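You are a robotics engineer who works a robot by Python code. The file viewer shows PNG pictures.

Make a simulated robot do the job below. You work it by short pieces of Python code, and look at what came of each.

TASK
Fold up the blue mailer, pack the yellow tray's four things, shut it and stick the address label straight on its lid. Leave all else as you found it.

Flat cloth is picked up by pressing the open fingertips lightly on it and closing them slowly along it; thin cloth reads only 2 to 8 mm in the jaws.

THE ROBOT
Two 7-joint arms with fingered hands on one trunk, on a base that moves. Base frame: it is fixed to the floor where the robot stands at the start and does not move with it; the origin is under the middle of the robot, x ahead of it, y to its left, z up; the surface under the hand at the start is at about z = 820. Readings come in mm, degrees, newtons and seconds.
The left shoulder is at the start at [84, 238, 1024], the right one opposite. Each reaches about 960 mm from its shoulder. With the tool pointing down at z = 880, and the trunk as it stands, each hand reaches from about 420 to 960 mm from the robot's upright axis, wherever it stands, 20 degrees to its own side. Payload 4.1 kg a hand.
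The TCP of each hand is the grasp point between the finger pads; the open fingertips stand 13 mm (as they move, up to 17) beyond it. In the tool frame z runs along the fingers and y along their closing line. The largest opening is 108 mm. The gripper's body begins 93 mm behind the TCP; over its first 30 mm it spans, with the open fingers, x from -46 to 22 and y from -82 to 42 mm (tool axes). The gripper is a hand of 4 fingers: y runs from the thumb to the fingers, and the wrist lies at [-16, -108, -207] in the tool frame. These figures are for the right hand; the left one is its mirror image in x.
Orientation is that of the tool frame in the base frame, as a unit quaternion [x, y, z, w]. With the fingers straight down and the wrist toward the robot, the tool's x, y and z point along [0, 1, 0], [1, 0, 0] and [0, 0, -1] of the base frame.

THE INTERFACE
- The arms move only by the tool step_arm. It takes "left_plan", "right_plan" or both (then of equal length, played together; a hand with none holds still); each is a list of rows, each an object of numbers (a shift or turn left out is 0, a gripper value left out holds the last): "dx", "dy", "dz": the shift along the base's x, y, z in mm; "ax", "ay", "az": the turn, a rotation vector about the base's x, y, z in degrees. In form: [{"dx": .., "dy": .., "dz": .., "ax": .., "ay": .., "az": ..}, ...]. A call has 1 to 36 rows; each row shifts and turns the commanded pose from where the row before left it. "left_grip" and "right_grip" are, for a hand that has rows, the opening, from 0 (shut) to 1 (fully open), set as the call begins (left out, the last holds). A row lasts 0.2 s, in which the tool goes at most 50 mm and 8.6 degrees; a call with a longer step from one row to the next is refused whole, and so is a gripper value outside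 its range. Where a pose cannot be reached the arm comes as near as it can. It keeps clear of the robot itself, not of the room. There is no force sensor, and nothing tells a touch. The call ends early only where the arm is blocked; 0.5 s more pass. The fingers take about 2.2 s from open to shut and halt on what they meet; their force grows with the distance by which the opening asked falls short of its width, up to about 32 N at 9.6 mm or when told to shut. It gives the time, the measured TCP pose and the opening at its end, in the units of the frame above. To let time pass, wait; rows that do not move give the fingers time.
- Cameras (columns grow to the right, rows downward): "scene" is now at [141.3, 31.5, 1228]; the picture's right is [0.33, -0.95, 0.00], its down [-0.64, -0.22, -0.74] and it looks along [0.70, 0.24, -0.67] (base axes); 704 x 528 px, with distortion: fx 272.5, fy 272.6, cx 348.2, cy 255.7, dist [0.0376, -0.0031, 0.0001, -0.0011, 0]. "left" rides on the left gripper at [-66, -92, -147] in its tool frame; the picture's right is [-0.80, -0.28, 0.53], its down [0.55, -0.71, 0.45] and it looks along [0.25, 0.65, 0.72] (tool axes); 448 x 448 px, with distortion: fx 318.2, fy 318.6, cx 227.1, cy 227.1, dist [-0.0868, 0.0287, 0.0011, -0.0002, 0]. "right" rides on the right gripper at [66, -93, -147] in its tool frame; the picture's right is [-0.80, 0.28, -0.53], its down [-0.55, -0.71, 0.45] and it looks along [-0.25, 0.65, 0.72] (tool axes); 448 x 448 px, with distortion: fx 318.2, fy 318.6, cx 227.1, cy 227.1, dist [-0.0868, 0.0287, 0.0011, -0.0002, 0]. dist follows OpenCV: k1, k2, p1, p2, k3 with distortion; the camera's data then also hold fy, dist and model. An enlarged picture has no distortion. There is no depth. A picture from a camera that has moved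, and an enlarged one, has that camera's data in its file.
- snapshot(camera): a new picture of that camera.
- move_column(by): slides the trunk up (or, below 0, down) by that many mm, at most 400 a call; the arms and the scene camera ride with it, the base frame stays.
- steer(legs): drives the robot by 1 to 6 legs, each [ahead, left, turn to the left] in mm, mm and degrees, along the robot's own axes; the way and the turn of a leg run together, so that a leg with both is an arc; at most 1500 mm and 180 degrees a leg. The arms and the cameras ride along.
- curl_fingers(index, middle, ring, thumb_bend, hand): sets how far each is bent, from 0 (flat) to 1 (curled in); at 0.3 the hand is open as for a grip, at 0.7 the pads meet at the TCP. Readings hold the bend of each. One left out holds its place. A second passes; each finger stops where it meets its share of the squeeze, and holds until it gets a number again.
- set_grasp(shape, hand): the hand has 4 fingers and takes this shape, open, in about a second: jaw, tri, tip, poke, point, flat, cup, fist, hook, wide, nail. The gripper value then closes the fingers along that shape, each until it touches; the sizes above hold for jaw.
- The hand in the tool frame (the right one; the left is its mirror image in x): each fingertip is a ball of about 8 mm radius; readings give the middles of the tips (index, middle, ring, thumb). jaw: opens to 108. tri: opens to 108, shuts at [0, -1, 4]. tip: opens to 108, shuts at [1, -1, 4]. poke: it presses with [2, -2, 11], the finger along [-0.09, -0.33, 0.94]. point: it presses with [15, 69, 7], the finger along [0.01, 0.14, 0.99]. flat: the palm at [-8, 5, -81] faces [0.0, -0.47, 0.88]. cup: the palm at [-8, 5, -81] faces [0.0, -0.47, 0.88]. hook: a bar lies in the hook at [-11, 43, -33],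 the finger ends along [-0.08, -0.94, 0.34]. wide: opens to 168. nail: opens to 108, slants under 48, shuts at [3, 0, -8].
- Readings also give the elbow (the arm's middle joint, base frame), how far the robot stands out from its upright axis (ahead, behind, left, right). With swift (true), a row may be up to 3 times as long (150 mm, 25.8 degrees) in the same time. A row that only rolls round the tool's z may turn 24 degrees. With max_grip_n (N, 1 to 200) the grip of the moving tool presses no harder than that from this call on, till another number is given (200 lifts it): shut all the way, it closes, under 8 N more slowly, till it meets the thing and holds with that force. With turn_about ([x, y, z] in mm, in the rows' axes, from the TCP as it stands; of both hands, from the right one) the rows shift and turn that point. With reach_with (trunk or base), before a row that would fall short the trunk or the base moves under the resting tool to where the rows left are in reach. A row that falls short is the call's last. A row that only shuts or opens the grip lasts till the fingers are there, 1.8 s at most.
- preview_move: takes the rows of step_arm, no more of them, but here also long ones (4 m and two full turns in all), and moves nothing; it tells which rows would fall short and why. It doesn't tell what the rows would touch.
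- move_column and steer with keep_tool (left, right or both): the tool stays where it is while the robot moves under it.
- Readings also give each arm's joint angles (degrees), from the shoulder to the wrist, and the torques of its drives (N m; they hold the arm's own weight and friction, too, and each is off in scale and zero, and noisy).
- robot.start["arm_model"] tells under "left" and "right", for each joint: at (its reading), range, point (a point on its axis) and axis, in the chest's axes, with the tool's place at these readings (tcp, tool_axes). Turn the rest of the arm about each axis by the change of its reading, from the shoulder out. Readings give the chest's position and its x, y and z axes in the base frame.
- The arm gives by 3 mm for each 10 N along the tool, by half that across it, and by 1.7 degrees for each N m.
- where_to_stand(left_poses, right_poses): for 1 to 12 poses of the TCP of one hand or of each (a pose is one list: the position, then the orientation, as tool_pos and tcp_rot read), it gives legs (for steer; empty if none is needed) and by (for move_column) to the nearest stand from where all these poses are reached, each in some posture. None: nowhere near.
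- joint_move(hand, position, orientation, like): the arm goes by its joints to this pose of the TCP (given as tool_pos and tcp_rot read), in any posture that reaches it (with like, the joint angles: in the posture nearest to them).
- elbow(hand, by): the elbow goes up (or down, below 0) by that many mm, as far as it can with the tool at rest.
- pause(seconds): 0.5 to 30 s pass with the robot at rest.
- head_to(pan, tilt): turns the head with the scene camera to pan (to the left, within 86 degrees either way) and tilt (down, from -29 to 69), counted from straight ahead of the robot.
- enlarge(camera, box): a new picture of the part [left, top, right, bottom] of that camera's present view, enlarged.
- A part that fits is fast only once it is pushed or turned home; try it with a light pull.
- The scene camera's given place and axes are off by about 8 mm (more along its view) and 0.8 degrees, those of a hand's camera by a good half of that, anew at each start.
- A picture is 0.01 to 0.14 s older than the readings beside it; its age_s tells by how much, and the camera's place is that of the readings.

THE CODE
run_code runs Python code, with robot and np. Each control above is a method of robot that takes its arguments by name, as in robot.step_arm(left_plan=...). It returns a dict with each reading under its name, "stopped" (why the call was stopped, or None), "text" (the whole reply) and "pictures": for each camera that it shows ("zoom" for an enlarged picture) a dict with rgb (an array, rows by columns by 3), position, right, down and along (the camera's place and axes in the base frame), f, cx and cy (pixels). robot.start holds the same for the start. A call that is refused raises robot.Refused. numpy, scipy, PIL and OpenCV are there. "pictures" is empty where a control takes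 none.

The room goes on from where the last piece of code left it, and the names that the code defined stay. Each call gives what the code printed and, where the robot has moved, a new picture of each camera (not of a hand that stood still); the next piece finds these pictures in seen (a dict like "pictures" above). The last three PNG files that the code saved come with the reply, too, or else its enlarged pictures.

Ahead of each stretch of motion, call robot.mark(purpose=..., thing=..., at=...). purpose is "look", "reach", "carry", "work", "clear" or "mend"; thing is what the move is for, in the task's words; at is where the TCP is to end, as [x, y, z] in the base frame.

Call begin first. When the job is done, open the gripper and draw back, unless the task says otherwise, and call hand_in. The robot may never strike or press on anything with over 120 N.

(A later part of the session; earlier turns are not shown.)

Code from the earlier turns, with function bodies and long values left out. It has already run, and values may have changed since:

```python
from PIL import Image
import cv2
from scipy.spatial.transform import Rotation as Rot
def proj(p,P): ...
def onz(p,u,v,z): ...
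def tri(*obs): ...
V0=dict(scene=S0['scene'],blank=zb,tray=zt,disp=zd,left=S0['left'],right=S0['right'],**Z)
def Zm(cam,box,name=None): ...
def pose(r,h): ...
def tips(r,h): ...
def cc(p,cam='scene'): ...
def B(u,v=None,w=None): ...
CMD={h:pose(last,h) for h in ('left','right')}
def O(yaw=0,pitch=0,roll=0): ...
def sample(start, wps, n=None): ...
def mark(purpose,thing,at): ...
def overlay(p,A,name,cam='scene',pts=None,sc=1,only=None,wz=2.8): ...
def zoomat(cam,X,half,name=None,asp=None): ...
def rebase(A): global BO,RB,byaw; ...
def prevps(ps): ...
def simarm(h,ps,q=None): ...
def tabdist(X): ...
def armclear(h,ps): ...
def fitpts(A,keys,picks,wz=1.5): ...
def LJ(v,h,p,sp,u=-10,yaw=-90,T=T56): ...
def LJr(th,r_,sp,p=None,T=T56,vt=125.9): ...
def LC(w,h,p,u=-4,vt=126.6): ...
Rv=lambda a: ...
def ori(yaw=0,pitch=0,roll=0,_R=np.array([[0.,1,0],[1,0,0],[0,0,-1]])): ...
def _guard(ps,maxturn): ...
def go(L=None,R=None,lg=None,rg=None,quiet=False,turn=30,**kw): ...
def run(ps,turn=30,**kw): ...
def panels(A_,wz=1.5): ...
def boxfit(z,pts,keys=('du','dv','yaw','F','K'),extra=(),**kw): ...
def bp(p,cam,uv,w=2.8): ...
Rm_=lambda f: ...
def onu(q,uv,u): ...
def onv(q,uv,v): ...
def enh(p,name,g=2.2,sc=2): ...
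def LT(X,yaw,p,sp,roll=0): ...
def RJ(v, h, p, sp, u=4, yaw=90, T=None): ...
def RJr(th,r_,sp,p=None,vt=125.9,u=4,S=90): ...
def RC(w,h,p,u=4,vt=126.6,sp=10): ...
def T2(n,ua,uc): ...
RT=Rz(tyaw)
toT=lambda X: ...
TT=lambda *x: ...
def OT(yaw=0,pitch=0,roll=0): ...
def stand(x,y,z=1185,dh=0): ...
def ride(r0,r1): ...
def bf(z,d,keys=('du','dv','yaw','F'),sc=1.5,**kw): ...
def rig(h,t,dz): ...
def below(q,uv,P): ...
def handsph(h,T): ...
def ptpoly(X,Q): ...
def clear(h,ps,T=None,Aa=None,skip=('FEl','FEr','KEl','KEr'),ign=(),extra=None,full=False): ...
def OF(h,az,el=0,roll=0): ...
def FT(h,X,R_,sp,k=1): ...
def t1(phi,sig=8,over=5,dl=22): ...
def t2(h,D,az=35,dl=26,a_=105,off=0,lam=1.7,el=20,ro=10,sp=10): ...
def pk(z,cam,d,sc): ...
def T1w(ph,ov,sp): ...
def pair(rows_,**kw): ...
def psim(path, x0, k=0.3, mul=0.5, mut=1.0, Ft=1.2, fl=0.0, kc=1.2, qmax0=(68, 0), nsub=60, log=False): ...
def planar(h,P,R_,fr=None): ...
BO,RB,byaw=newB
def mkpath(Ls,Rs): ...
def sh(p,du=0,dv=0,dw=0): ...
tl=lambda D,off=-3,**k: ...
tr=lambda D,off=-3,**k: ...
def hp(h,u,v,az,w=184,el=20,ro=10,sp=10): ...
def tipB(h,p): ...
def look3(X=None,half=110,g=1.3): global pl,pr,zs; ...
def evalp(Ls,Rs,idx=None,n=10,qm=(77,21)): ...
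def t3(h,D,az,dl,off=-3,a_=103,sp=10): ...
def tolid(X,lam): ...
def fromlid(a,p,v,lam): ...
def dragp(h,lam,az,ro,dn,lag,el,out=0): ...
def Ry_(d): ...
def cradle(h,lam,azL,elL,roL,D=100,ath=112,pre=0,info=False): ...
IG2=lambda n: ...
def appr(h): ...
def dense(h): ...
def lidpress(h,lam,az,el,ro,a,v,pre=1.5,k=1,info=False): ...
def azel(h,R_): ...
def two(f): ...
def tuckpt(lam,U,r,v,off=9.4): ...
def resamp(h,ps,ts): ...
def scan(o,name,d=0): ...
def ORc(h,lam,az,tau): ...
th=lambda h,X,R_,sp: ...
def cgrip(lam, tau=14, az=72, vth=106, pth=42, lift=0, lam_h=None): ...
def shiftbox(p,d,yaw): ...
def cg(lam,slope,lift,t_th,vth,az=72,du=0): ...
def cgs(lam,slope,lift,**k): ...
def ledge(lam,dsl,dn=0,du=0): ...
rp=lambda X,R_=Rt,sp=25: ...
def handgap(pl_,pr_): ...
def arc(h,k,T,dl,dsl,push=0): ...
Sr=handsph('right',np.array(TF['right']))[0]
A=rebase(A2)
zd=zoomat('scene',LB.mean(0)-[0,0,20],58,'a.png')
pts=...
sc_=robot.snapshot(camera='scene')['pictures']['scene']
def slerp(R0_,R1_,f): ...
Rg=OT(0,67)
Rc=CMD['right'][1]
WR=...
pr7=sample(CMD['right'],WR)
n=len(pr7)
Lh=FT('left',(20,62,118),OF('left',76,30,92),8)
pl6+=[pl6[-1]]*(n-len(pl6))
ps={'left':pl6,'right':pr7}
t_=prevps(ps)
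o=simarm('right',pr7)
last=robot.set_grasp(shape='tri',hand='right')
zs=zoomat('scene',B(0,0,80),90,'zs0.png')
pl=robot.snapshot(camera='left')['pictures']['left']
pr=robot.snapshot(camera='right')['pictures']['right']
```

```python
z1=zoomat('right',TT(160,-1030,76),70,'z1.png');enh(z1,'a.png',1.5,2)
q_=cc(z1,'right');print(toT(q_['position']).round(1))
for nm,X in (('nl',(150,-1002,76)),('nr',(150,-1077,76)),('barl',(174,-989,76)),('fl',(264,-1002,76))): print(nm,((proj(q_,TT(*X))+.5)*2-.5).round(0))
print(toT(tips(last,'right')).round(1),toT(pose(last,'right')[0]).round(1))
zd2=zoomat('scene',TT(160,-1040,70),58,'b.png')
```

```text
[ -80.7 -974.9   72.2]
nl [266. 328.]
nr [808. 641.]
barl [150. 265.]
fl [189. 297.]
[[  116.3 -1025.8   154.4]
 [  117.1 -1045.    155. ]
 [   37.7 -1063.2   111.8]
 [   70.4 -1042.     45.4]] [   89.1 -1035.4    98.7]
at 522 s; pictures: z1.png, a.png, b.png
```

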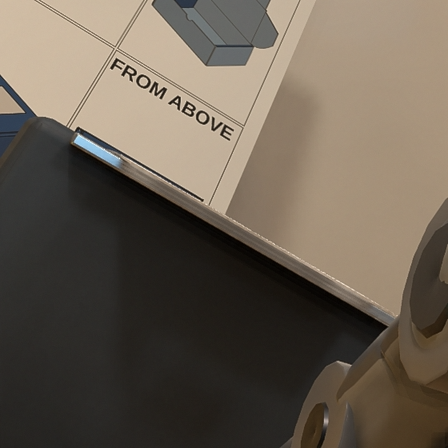

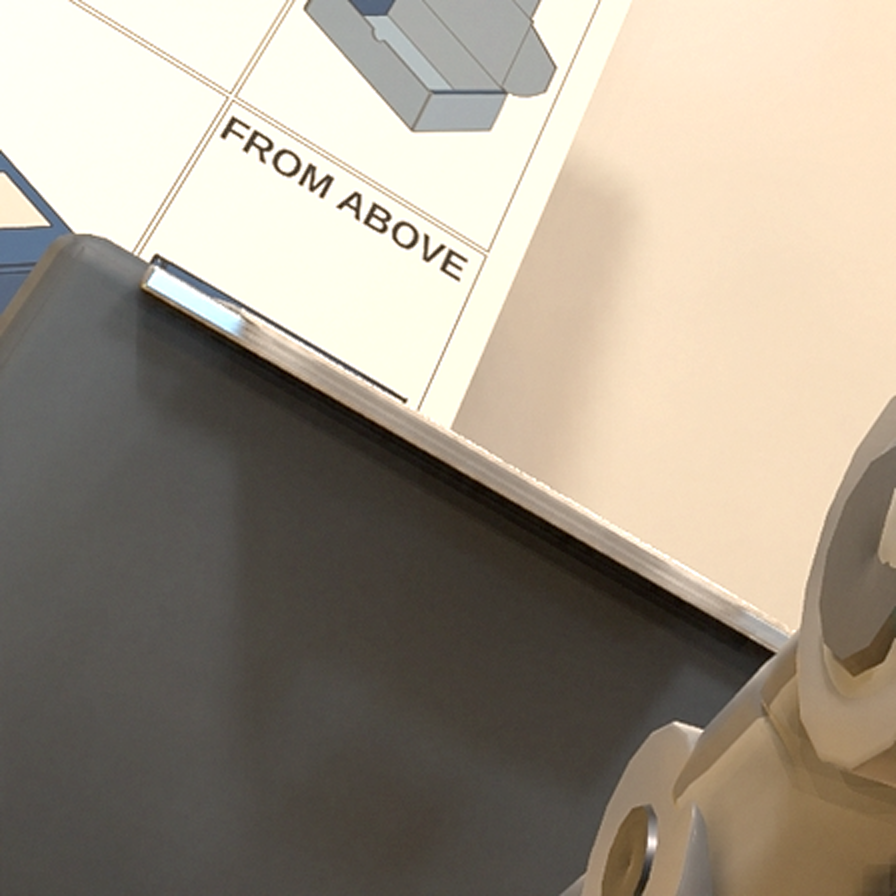

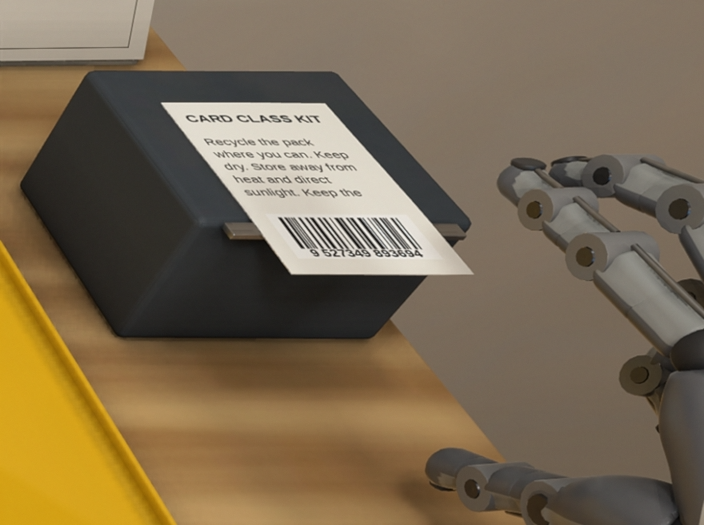

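```python
q2=cc(zd2,'scene');print([proj(q2,x).round(0) for x in tips(last,'right')])
X,e=tri((q2,290,274),(q_,(243+.5)/2-.5,(309+.5)/2-.5));print('nl',toT(X).round(1),e)
X,e=tri((q2,227,235),(q_,(148+.5)/2-.5,(266+.5)/2-.5));print('barl',toT(X).round(1),e)
for nm,uv in (('nl',(290,274)),('nr',(473,274)),('fl',(161,102)),('fr',(325,103))): print(nm,toT(onz(q2,*uv,820+76.5)).round(1))
im=zd2['rgb'].copy()
for x in tips(last,'right'):
    uv=proj(q2,x);cv2.circle(im,tuple(np.round(uv).astype(int).tolist()),int(8*q2['f']/((x-q2['position'])@q2['along'])),(255,0,0),1,cv2.LINE_AA)
Image.fromarray(cv2.resize(im[100:525,200:704],None,fx=2,fy=2,interpolation=cv2.INTER_CUBIC)).save('a.png')
```

```text
[array([528., 184.]), array([579., 182.]), array([693., 419.]), array([457., 467.])]
nl [ 148.  -998.8   76.8] [0.5, 0.5]
barl [ 174.5 -988.4   75.3] [0.7, 0.7]
nl [ 148.7 -999.9   76.5]
nr [  149.2 -1076.4    76.5]
fl [  264.4 -1002.4    76.5]
fr [  264.1 -1078.3    76.5]
at 522 s; pictures: a.png
```

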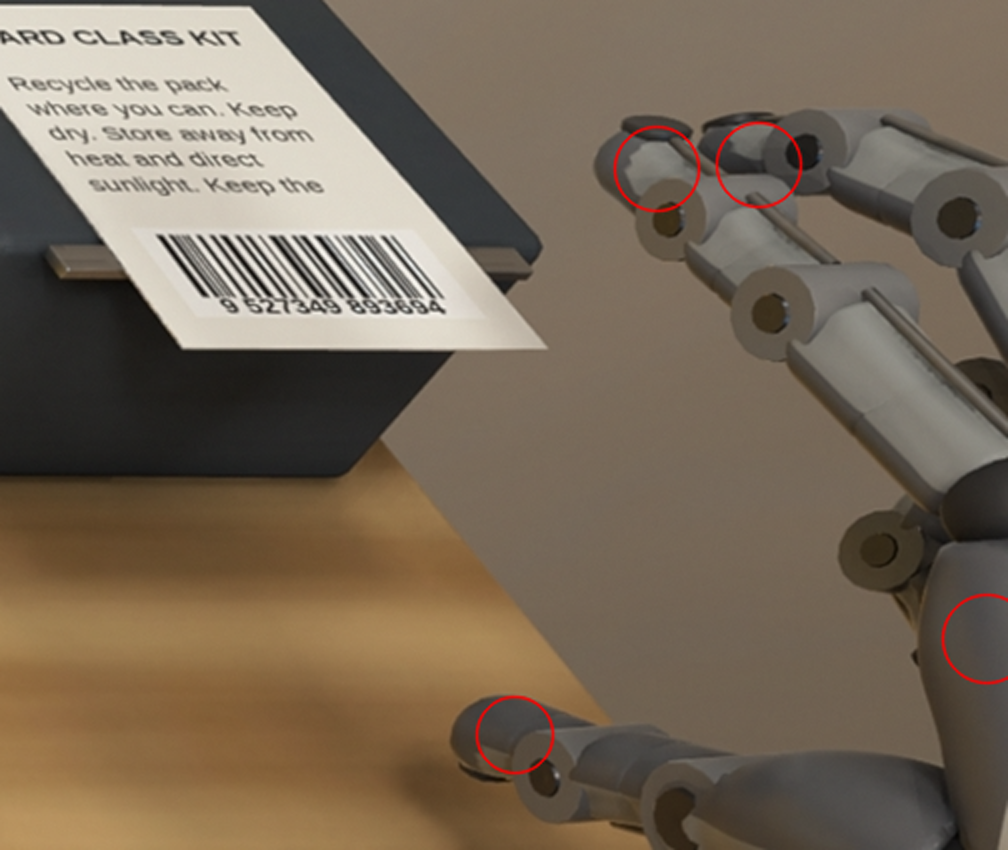

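```python
Rg=OT(-1,67)
pr8=sample(CMD['right'],[(TT(122,-1040,82),Rg,11),(TT(150,-1041,79.5),Rg,9),(TT(161,-1041,79),Rg,5)]);print(len(pr8))
print(prevps({'right':pr8})[:40])
mark('reach','address label',pr8[-1][0])
run({'right':pr8},rg=0.24)
print(toT(tips(last,'right')).round(1),toT(pose(last,'right')[0]).round(1))
z1=zoomat('right',TT(160,-1035,76),75,'z1.png');enh(z1,'a.png',1.5,2);zd2=zoomat('scene',TT(160,-1040,70),58,'b.png')
```

```text
9
every row is in reach
right fingertips a
t 524.7 stopped None
  left B [-14.3 166.4  76.8] err [ 0.2 -0.2 -1.1] [-0.3  0.3  0.4] fingers 157.2 q [43, 50, -36, 103, 87, -61, -28]
     tips [[-4.6, 66.8, 121.8], [22.0, 60.9, 118.8], [41.6, 79.3, 118.1], [-20.8, 228.3, 64.5]]
  right B [ -66.7 -596.2   77.1] err [ 0.8  0.4 -1.9] [-0.   0.3 -0.1] tri 25.2 q [4, 31, 15, 76, -19, 22, 50]
     tips [[-52.6, -586.6, 94.0], [-54.5, -607.0, 94.9], [-126.1, -617.1, 94.2], [-73.4, -597.0, 56.4]]
  elbows [-314.  508.  214.] [-585. -406.   44.]
[[  175.  -1029.8    94. ]
 [  174.8 -1050.3    94.9]
 [  104.3 -1066.4    94.2]
 [  155.1 -1041.9    56.4]] [  161.8 -1040.5    77.1]
at 525 s; pictures: scene, right, z1.png, a.png, b.png
```

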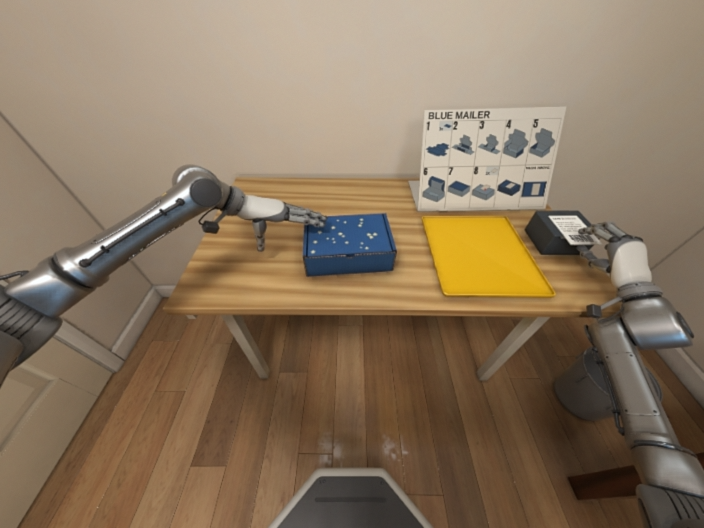

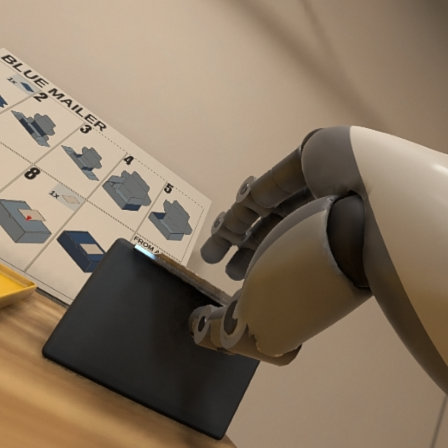

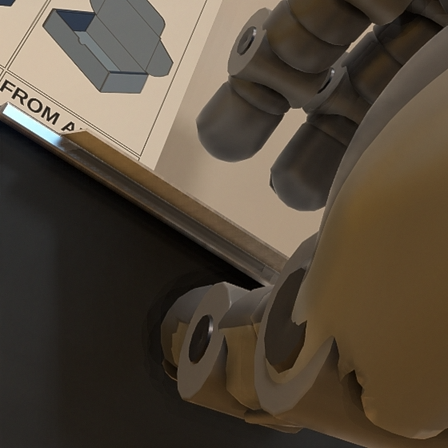

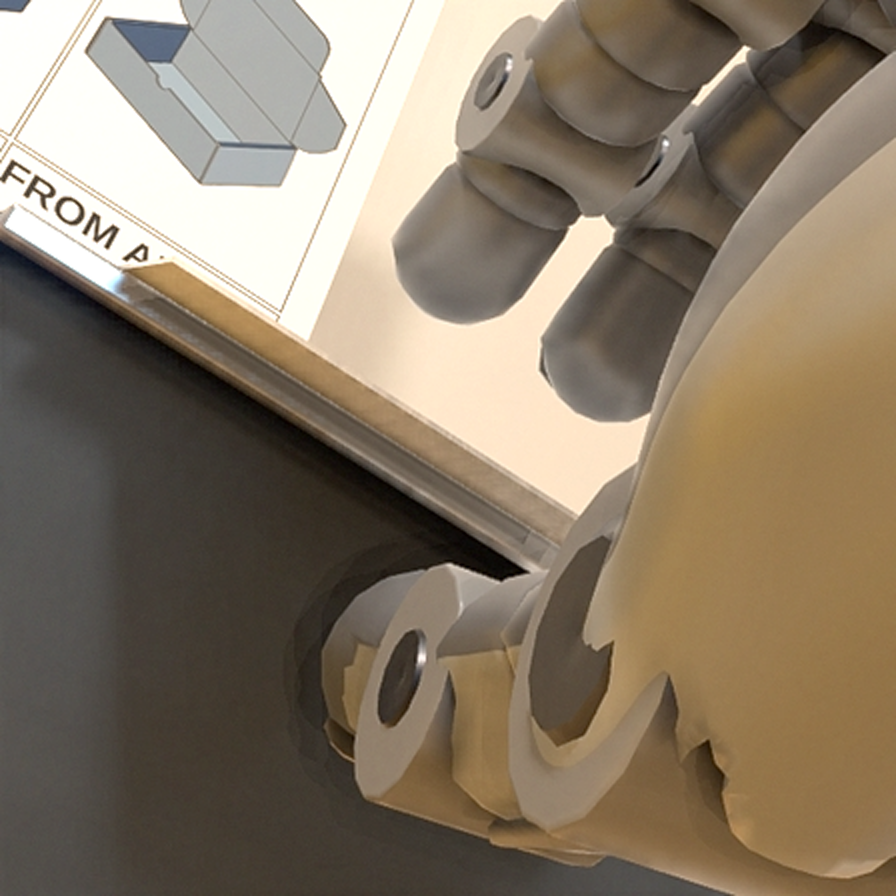

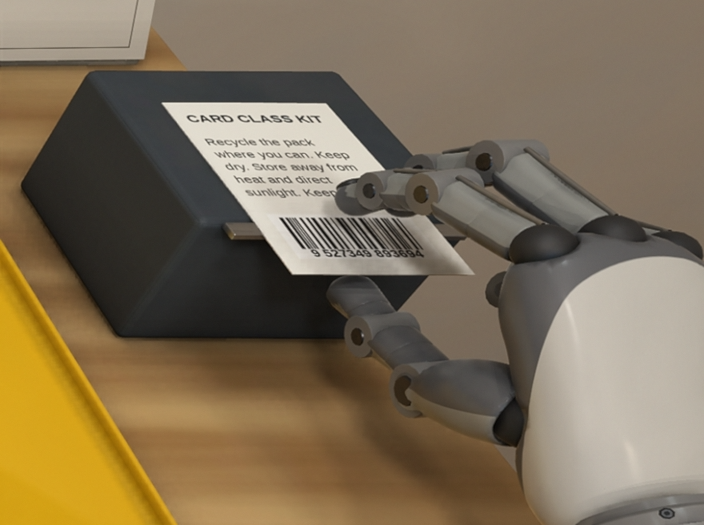

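```python
p=(CMD['right'][0]+[0,0,1.3],CMD['right'][1])
run({'right':[p]*4},rg=0.0,max_grip_n=10)
print(toT(tips(last,'right')).round(1),toT(pose(last,'right')[0]).round(1),last['right_fingertips'])
z1=zoomat('right',TT(160,-1035,76),75,'z1.png');enh(z1,'a.png',1.5,2);zd2=zoomat('scene',TT(160,-1040,70),58,'b.png')
```

```text
t 526.1 stopped None
  left B [-14.5 166.5  76.9] err [ 0.  -0.1 -1. ] [-0.3  0.3  0.4] fingers 157.2 q [43, 50, -36, 103, 87, -61, -28]
     tips [[-4.8, 66.8, 121.9], [21.8, 60.9, 118.9], [41.4, 79.3, 118.2], [-21.0, 228.3, 64.6]]
  right B [ -67.1 -594.9   79. ] err [ 0.4  1.6 -1.3] [-0.1  0.2 -0.1] tri 0.2 q [4, 31, 15, 77, -19, 22, 50]
     tips [[-59.1, -587.3, 81.6], [-62.4, -605.4, 83.1], [-126.5, -615.9, 95.9], [-68.0, -594.7, 68.5]]
  elbows [-314.  508.  214.] [-586. -408.   48.]
[[  168.6 -1031.1    81.6]
 [  166.8 -1049.3    83.1]
 [  103.8 -1065.1    95.9]
 [  160.3 -1039.1    68.5]] [  161.3 -1039.3    79. ] [[8.4, 5.2, 5.5], [-9.9, 6.0, 3.6], [-26.9, -6.9, -59.1], [0.2, -10.0, 3.2]]
at 526 s; pictures: scene, right, z1.png, a.png, b.png
```

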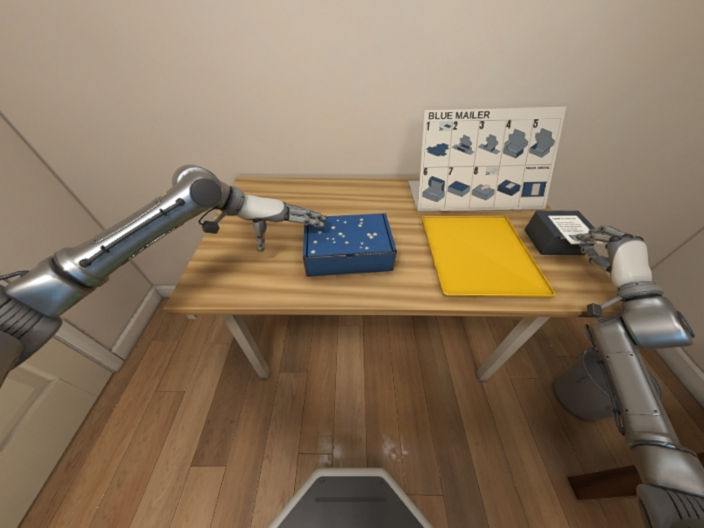

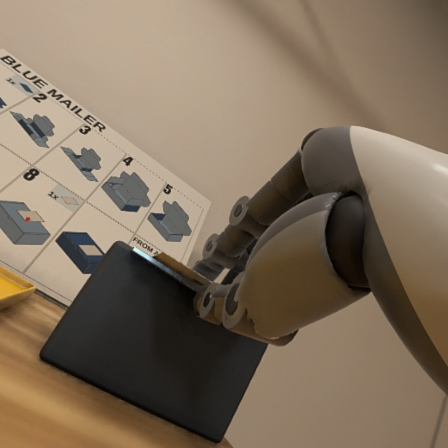

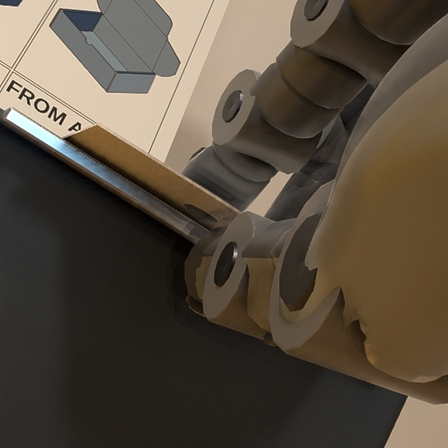

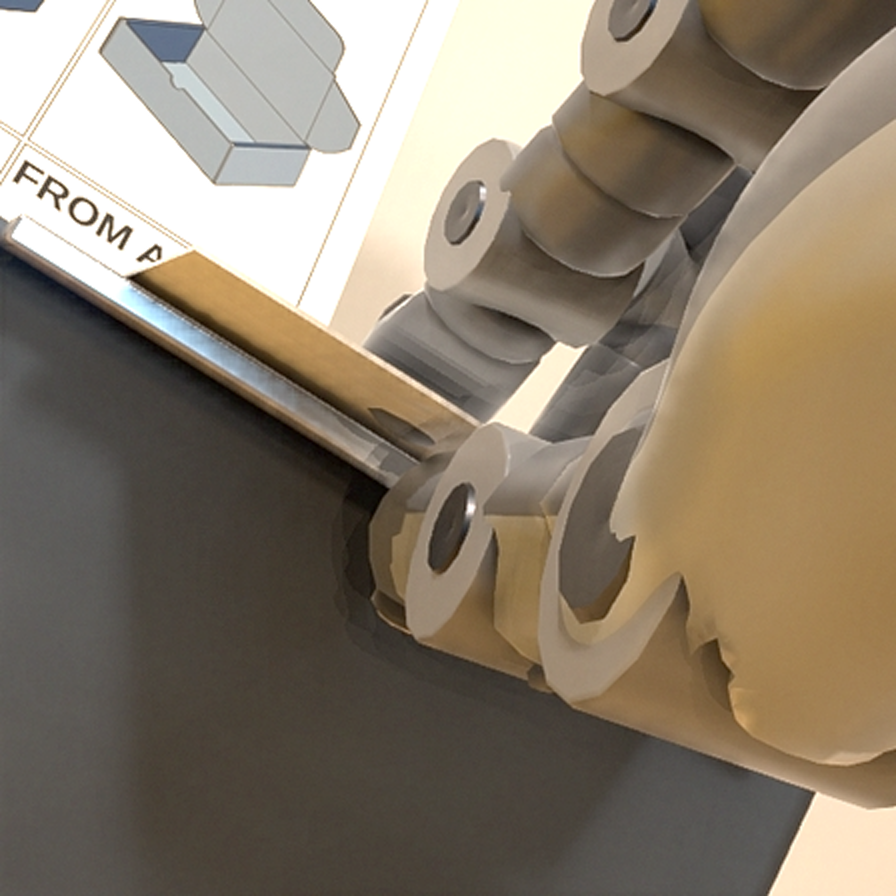

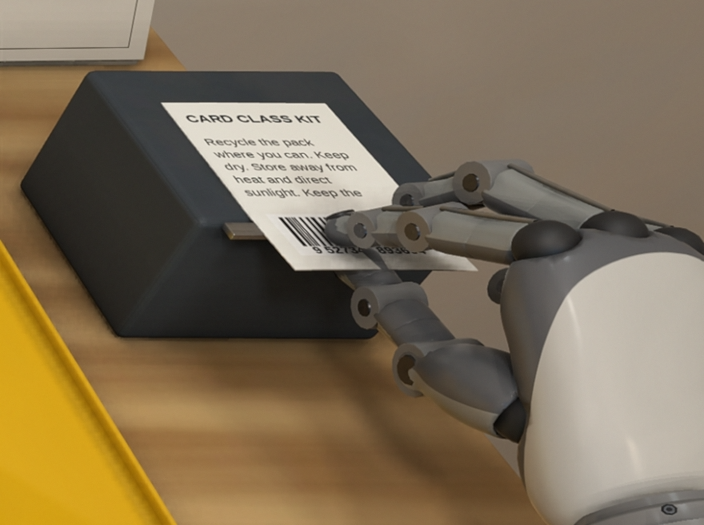

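```python
P0,R0r=CMD['right']
pr9=[(P0+RT@np.array([dx,0,dz]),R0r) for dx,dz in ((0,4),(0,10),(-1,18),(-3,27),(-6,37),(-10,47))]
mark('carry','address label',pr9[-1][0])
run({'right':pr9})
pr=robot.snapshot(camera='right')['pictures']['right'];enh(pr,'a.png',1.4,2);zd2=zoomat('scene',TT(180,-1040,90),62,'b.png')
```

```text
t 527.8 stopped None
  left B [-14.4 166.4  76.8] err [ 0.1 -0.2 -1.1] [-0.3  0.3  0.4] fingers 157.2 q [43, 50, -36, 103, 87, -61, -28]
     tips [[-4.7, 66.7, 121.8], [21.8, 60.8, 118.8], [41.4, 79.2, 118.1], [-20.9, 228.2, 64.5]]
  right B [ -75.7 -596.8  124.8] err [ 1.7 -1.  -2.5] [ 0.1 -0.1 -0. ] tri 0.0 q [2, 35, 14, 84, -19, 16, 54]
     tips [[-69.8, -588.4, 126.8], [-72.2, -606.1, 128.8], [-145.1, -616.5, 148.1], [-76.6, -595.7, 115.9]]
  elbows [-314.  508.  214.] [-606. -429.   58.]
at 528 s; pictures: scene, right, a.png, b.png
```

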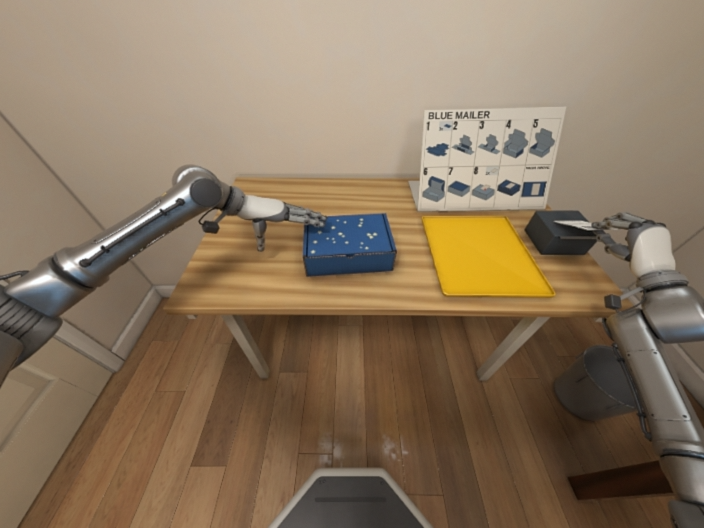

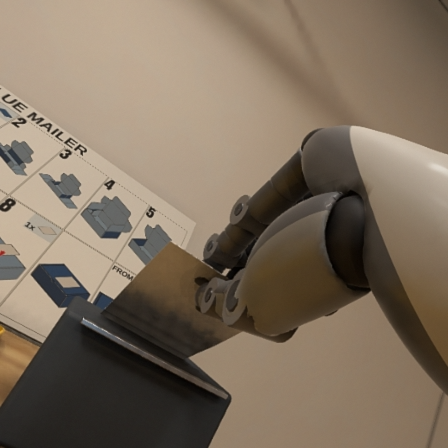

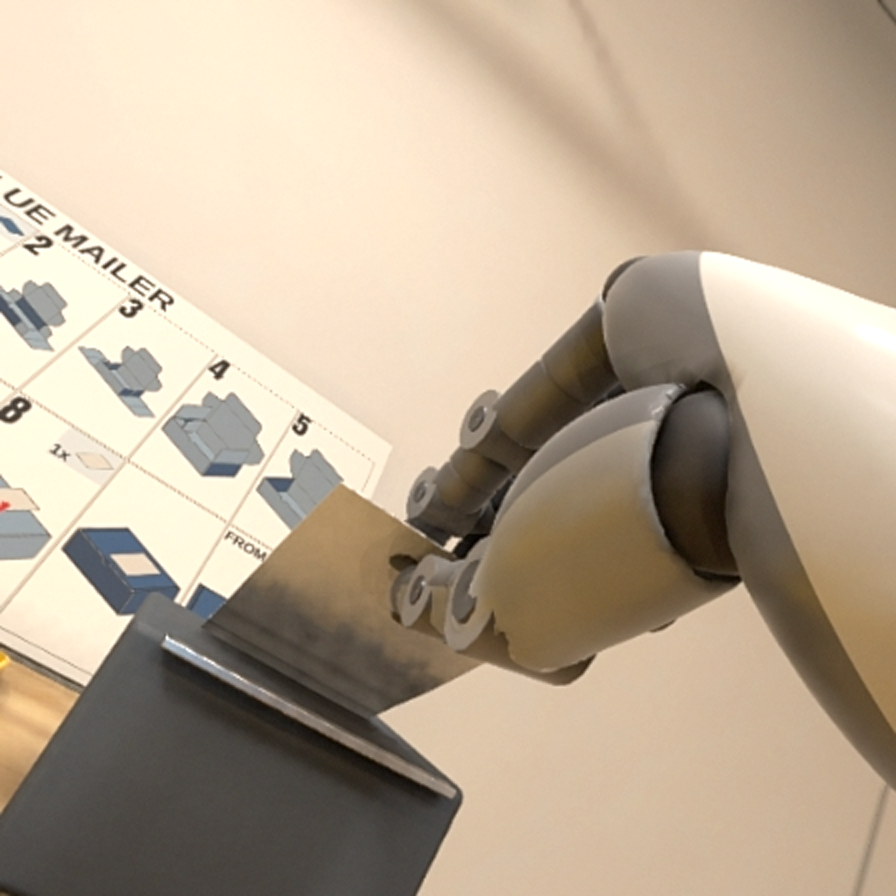

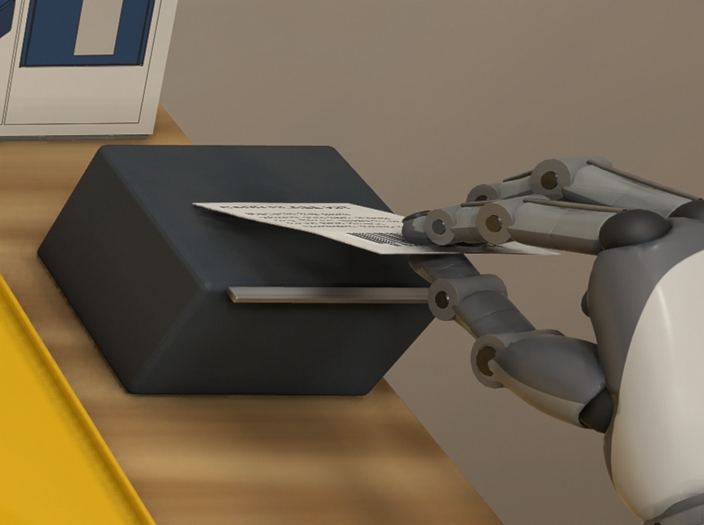

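```python
zs=zoomat('scene',B(0,0,80),90,'zs0.png');pl=robot.snapshot(camera='left')['pictures']['left']
print(np.abs(zs['rgb'].astype(int)-np.array(Image.open('zs0.png'))[...,:3]).max())
enh(zs,'a.png',1.3,1.5)
A2=fitpts({**A,'du':7,'L':90,'U':90,'F':88},['du','dv','yaw','F','L'],pk(zs,'scene',{('F',2):(271,527),('F',1):(806,494),('Sl',0):(286,637),('Sr',0):(790,605),('L',1):(783,492),('L',2):(292,521),('Sr',2):(747,267)},1.5)+pk(pl,'left',{('Sl',0):(694,511),('F',2):(612,371),('F',1):(540,113),('L',2):(590,373)},2))
overlay(zs,A2,'b.png',sc=1.5,only=['F','L','Sl','Sr','Tl','Tr'])
A=rebase(A2);print(toT(BO),byaw)
Rb_=O(0,67,0) if 0 else RB@ori(0,67,0)
P0,R0r=CMD['right']
WR=[(P0+RT@np.array([-8,0,22]),R0r,12),(P0+RT@np.array([-18,25,52]),R0r,25),(TT(120,-860,200),slerp(R0r,Rb_,.3),45),(TT(120,-600,195),slerp(R0r,Rb_,.8),45),(B(-45,-50,178),Rb_,35),(B(-43,-20,168),Rb_,16)]
pr10=sample(CMD['right'],WR);print(len(pr10),prevps({'right':pr10})[:40],armclear('right',pr10))
print(np.array([q for q,_ in simarm('right',pr10)]).round(0)[::3])
```

```text
0
{'du': 9.5, 'dv': 0.7, 'yaw': 0.4, 'F': 86.4, 'L': 90.7} [ 1.9  0.6 -0.3  1.1  0.8  0.8  0.6  0.7  0.6 -1.1  1.  -0.9  0.6 -0.7  1.4  1.9  0.5  2.3  0.4  1.8  0.8  1.4]
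[ 187.75 -439.4     0.  ] 16.700396072626635
19 every row is in reach
right fingertips a (147, array([ 18.,   9., -40., 103., -71., -43.,  77.]))
[[  1.  36.  14.  86. -19.  14.  56.]
 [ -2.  38.  12.  97. -20.   5.  59.]
 [ -3.  32.   4. 114. -27. -10.  59.]
 [  0.  24.  -9. 121. -38. -22.  58.]
 [  5.  14. -23. 120. -51. -30.  58.]
 [ 12.   8. -32. 110. -65. -35.  67.]
 [ 18.   9. -40. 103. -71. -43.  77.]]
at 528 s; pictures: scene, zs0.png, a.png, b.png
```

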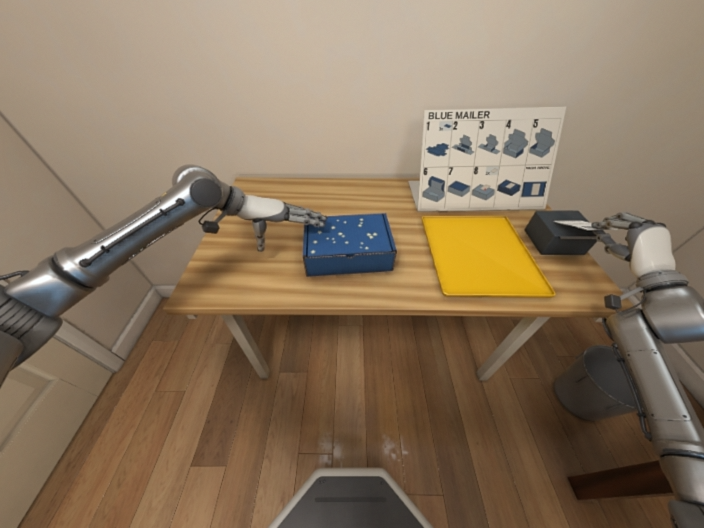

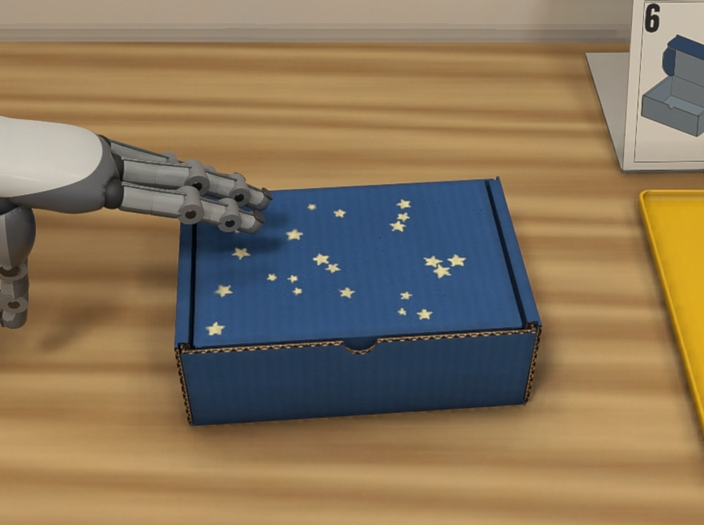

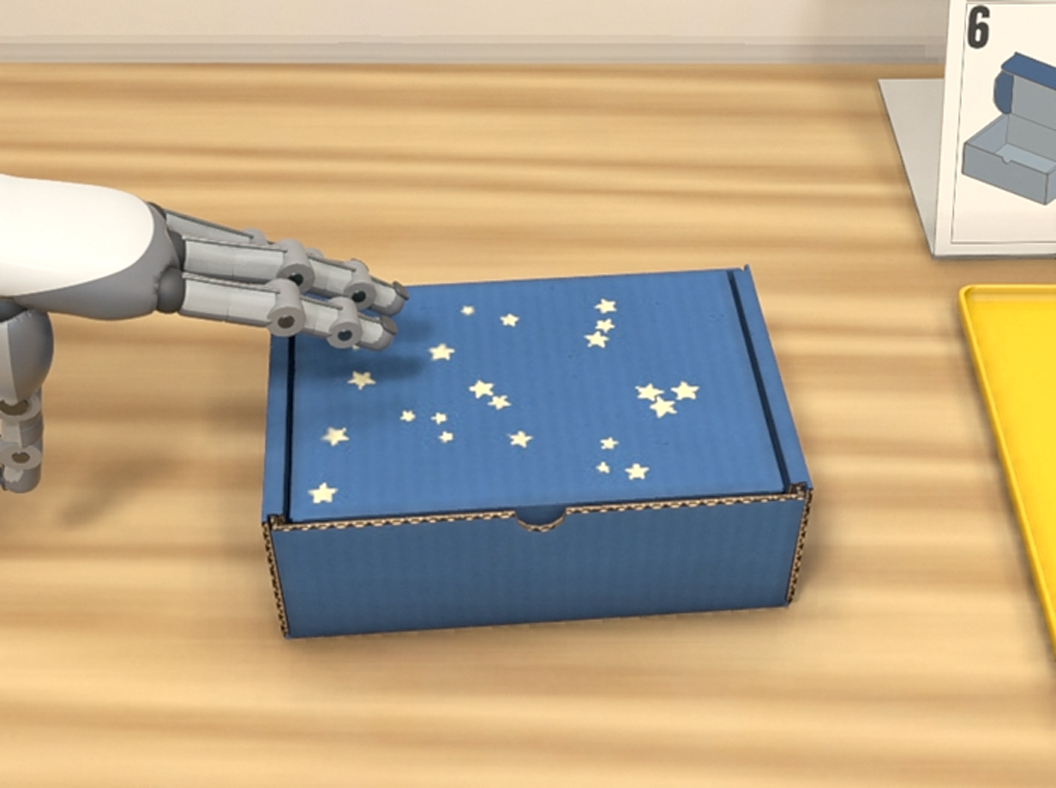

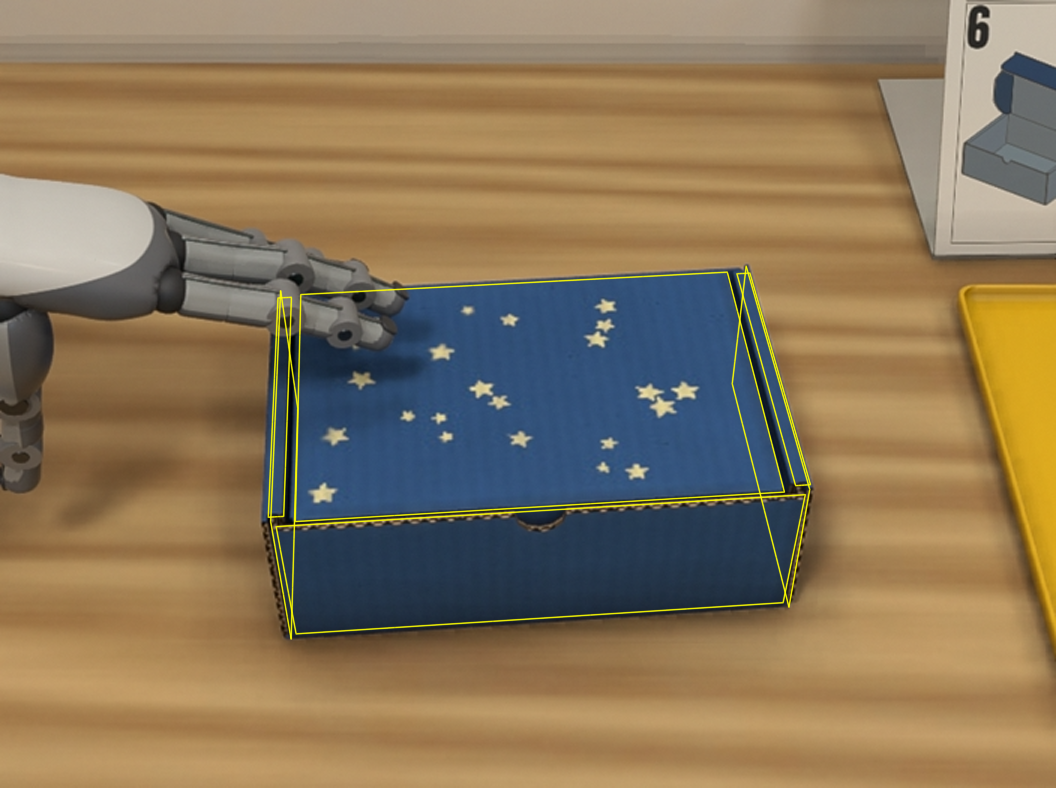

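```python
mark('carry','address label',B(-43,-20,125))
run({'right':pr10})
look3(B(0,-10,100),half=75)
```

```text
t 532.9 stopped None
  left B [-21.2 167.   76.5] err [ 1.6  0.9 -1.4] [-0.2  0.3  0.3] fingers 157.2 q [43, 50, -36, 103, 87, -61, -28]
     tips [[-12.3, 67.1, 121.3], [14.2, 61.0, 118.2], [34.3, 78.6, 117.1], [-27.2, 228.9, 64.3]]
  right B [-42.3 -19.2 166.2] err [ 0.7  0.8 -1.8] [ 0.  -0.1 -0.1] tri 0.0 q [20, 12, -44, 103, -70, -47, 80]
     tips [[-36.7, -9.8, 168.0], [-38.0, -28.2, 168.8], [-109.4, -45.7, 189.5], [-43.3, -18.2, 157.3]]
  elbows [-316.  511.  216.] [-482. -260.   18.]
at 533 s; pictures: scene, right, a.png, b.png, c.png
```

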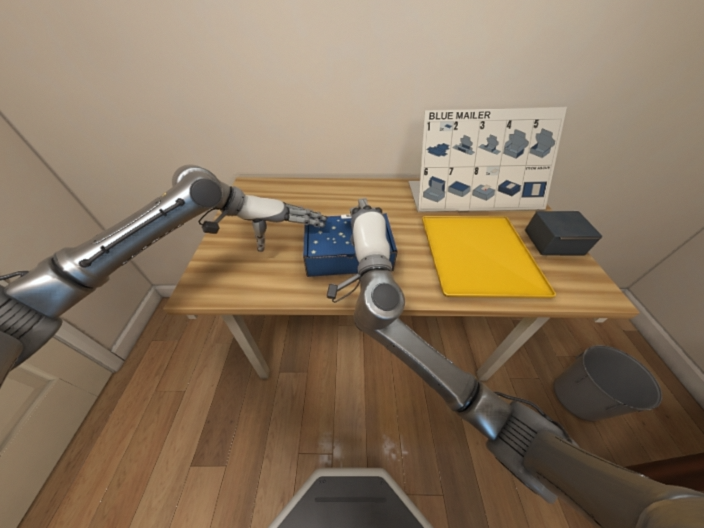

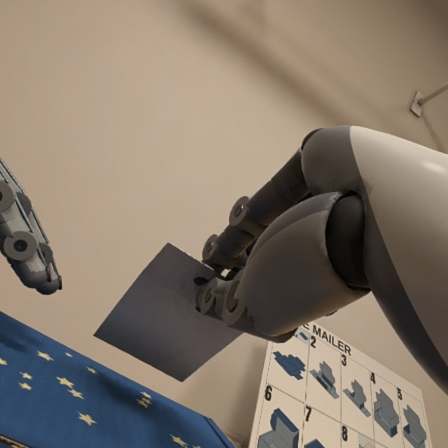

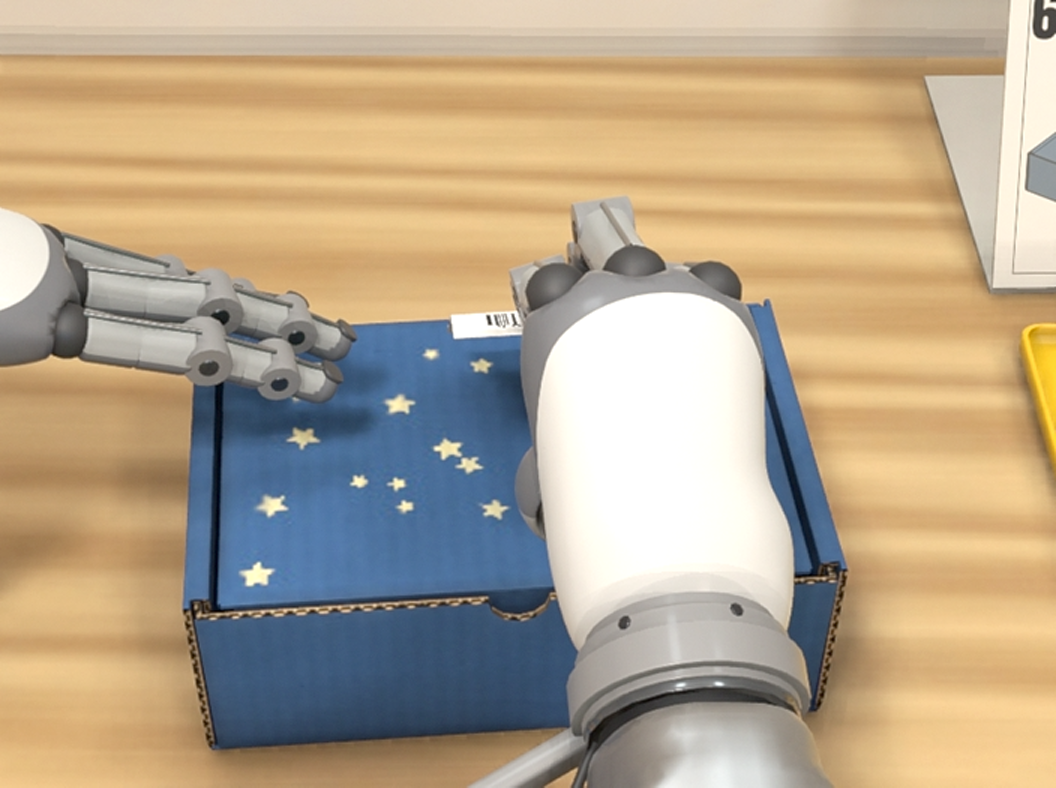

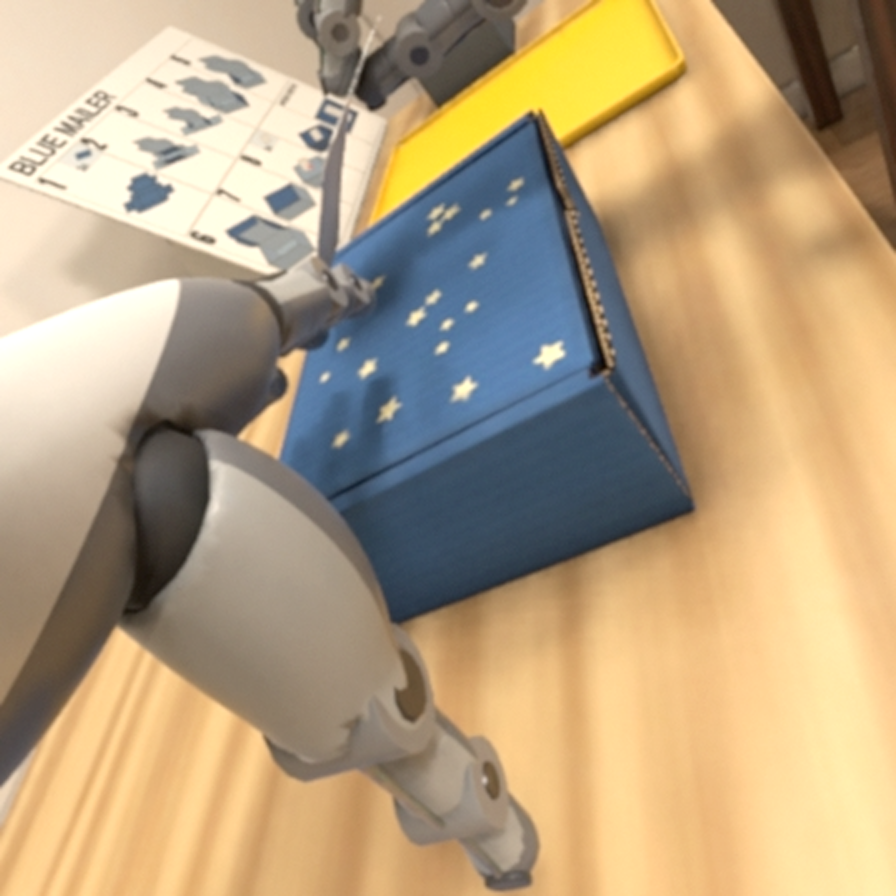

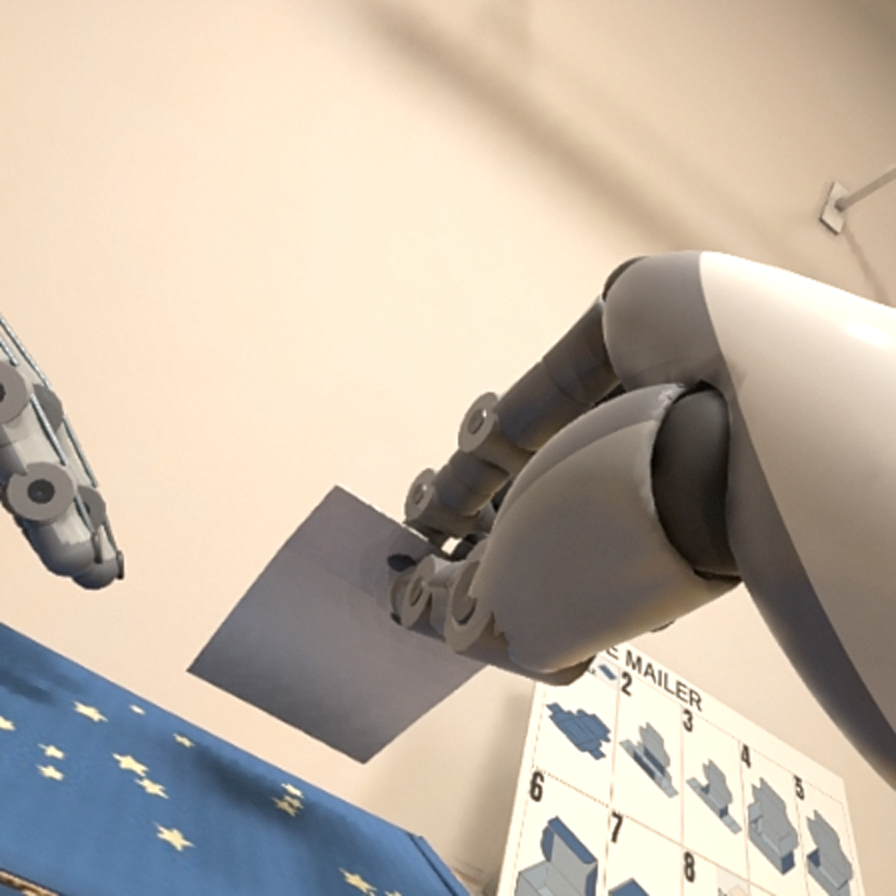

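```python
zr=Zm('right',[80,225,260,405],'z1.png');enh(zr,'a.png',1.5,2)
zl=Zm('left',[110,0,260,150],'z2.png');enh(zl,'b.png',1.1,2)
zs2=zoomat('scene',B(-45,10,165),40,'z3.png');enh(zs2,'c.png',1.1,1.5)
```

```text
at 533 s; pictures: b.png, z3.png, c.png
```

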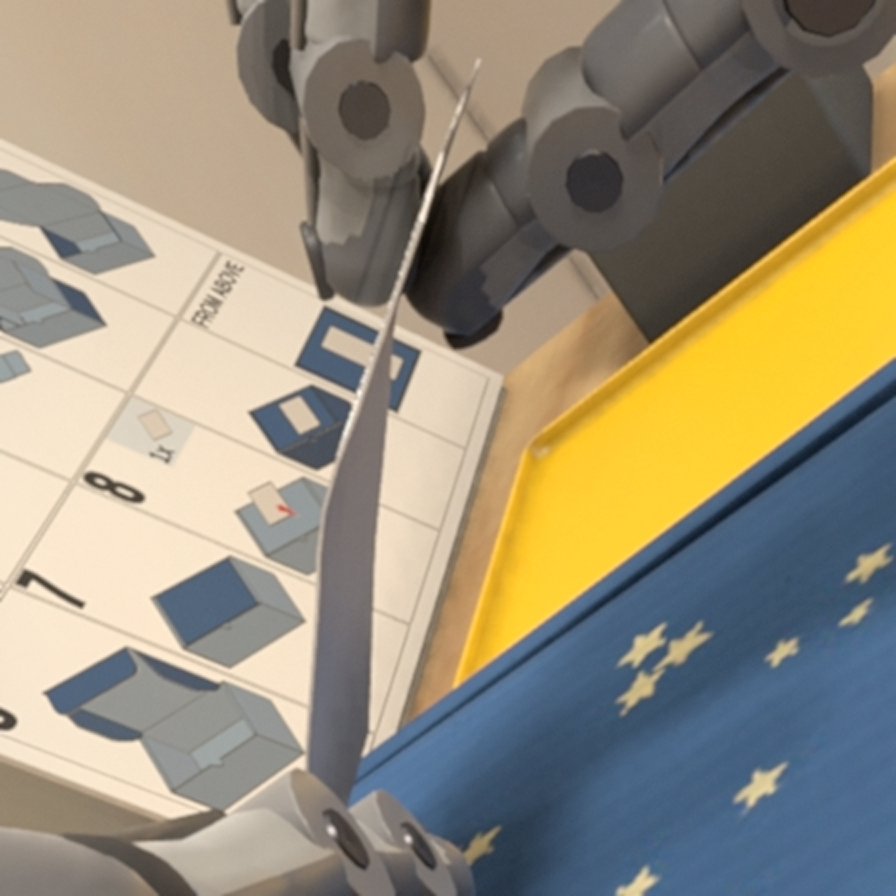

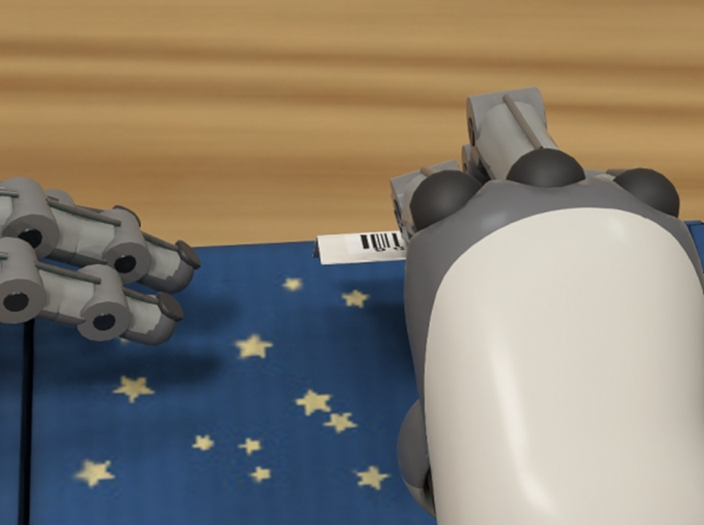

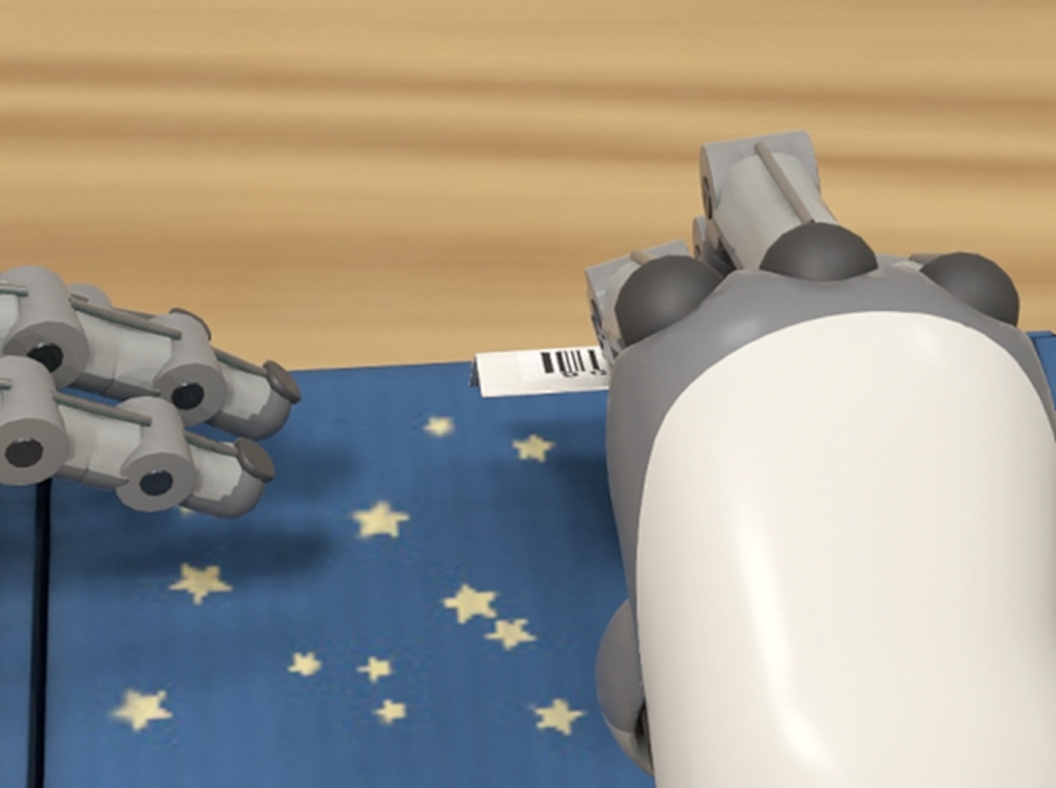

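View /tmp/a.png

```text
The path /tmp/a.png does not exist. Please provide a valid path.
```

```python
enh(zr,'a.png',1.5,2)
import os;print(os.getcwd())
```

```text
/workdir/runs/start0
at 533 s; pictures: a.png
```

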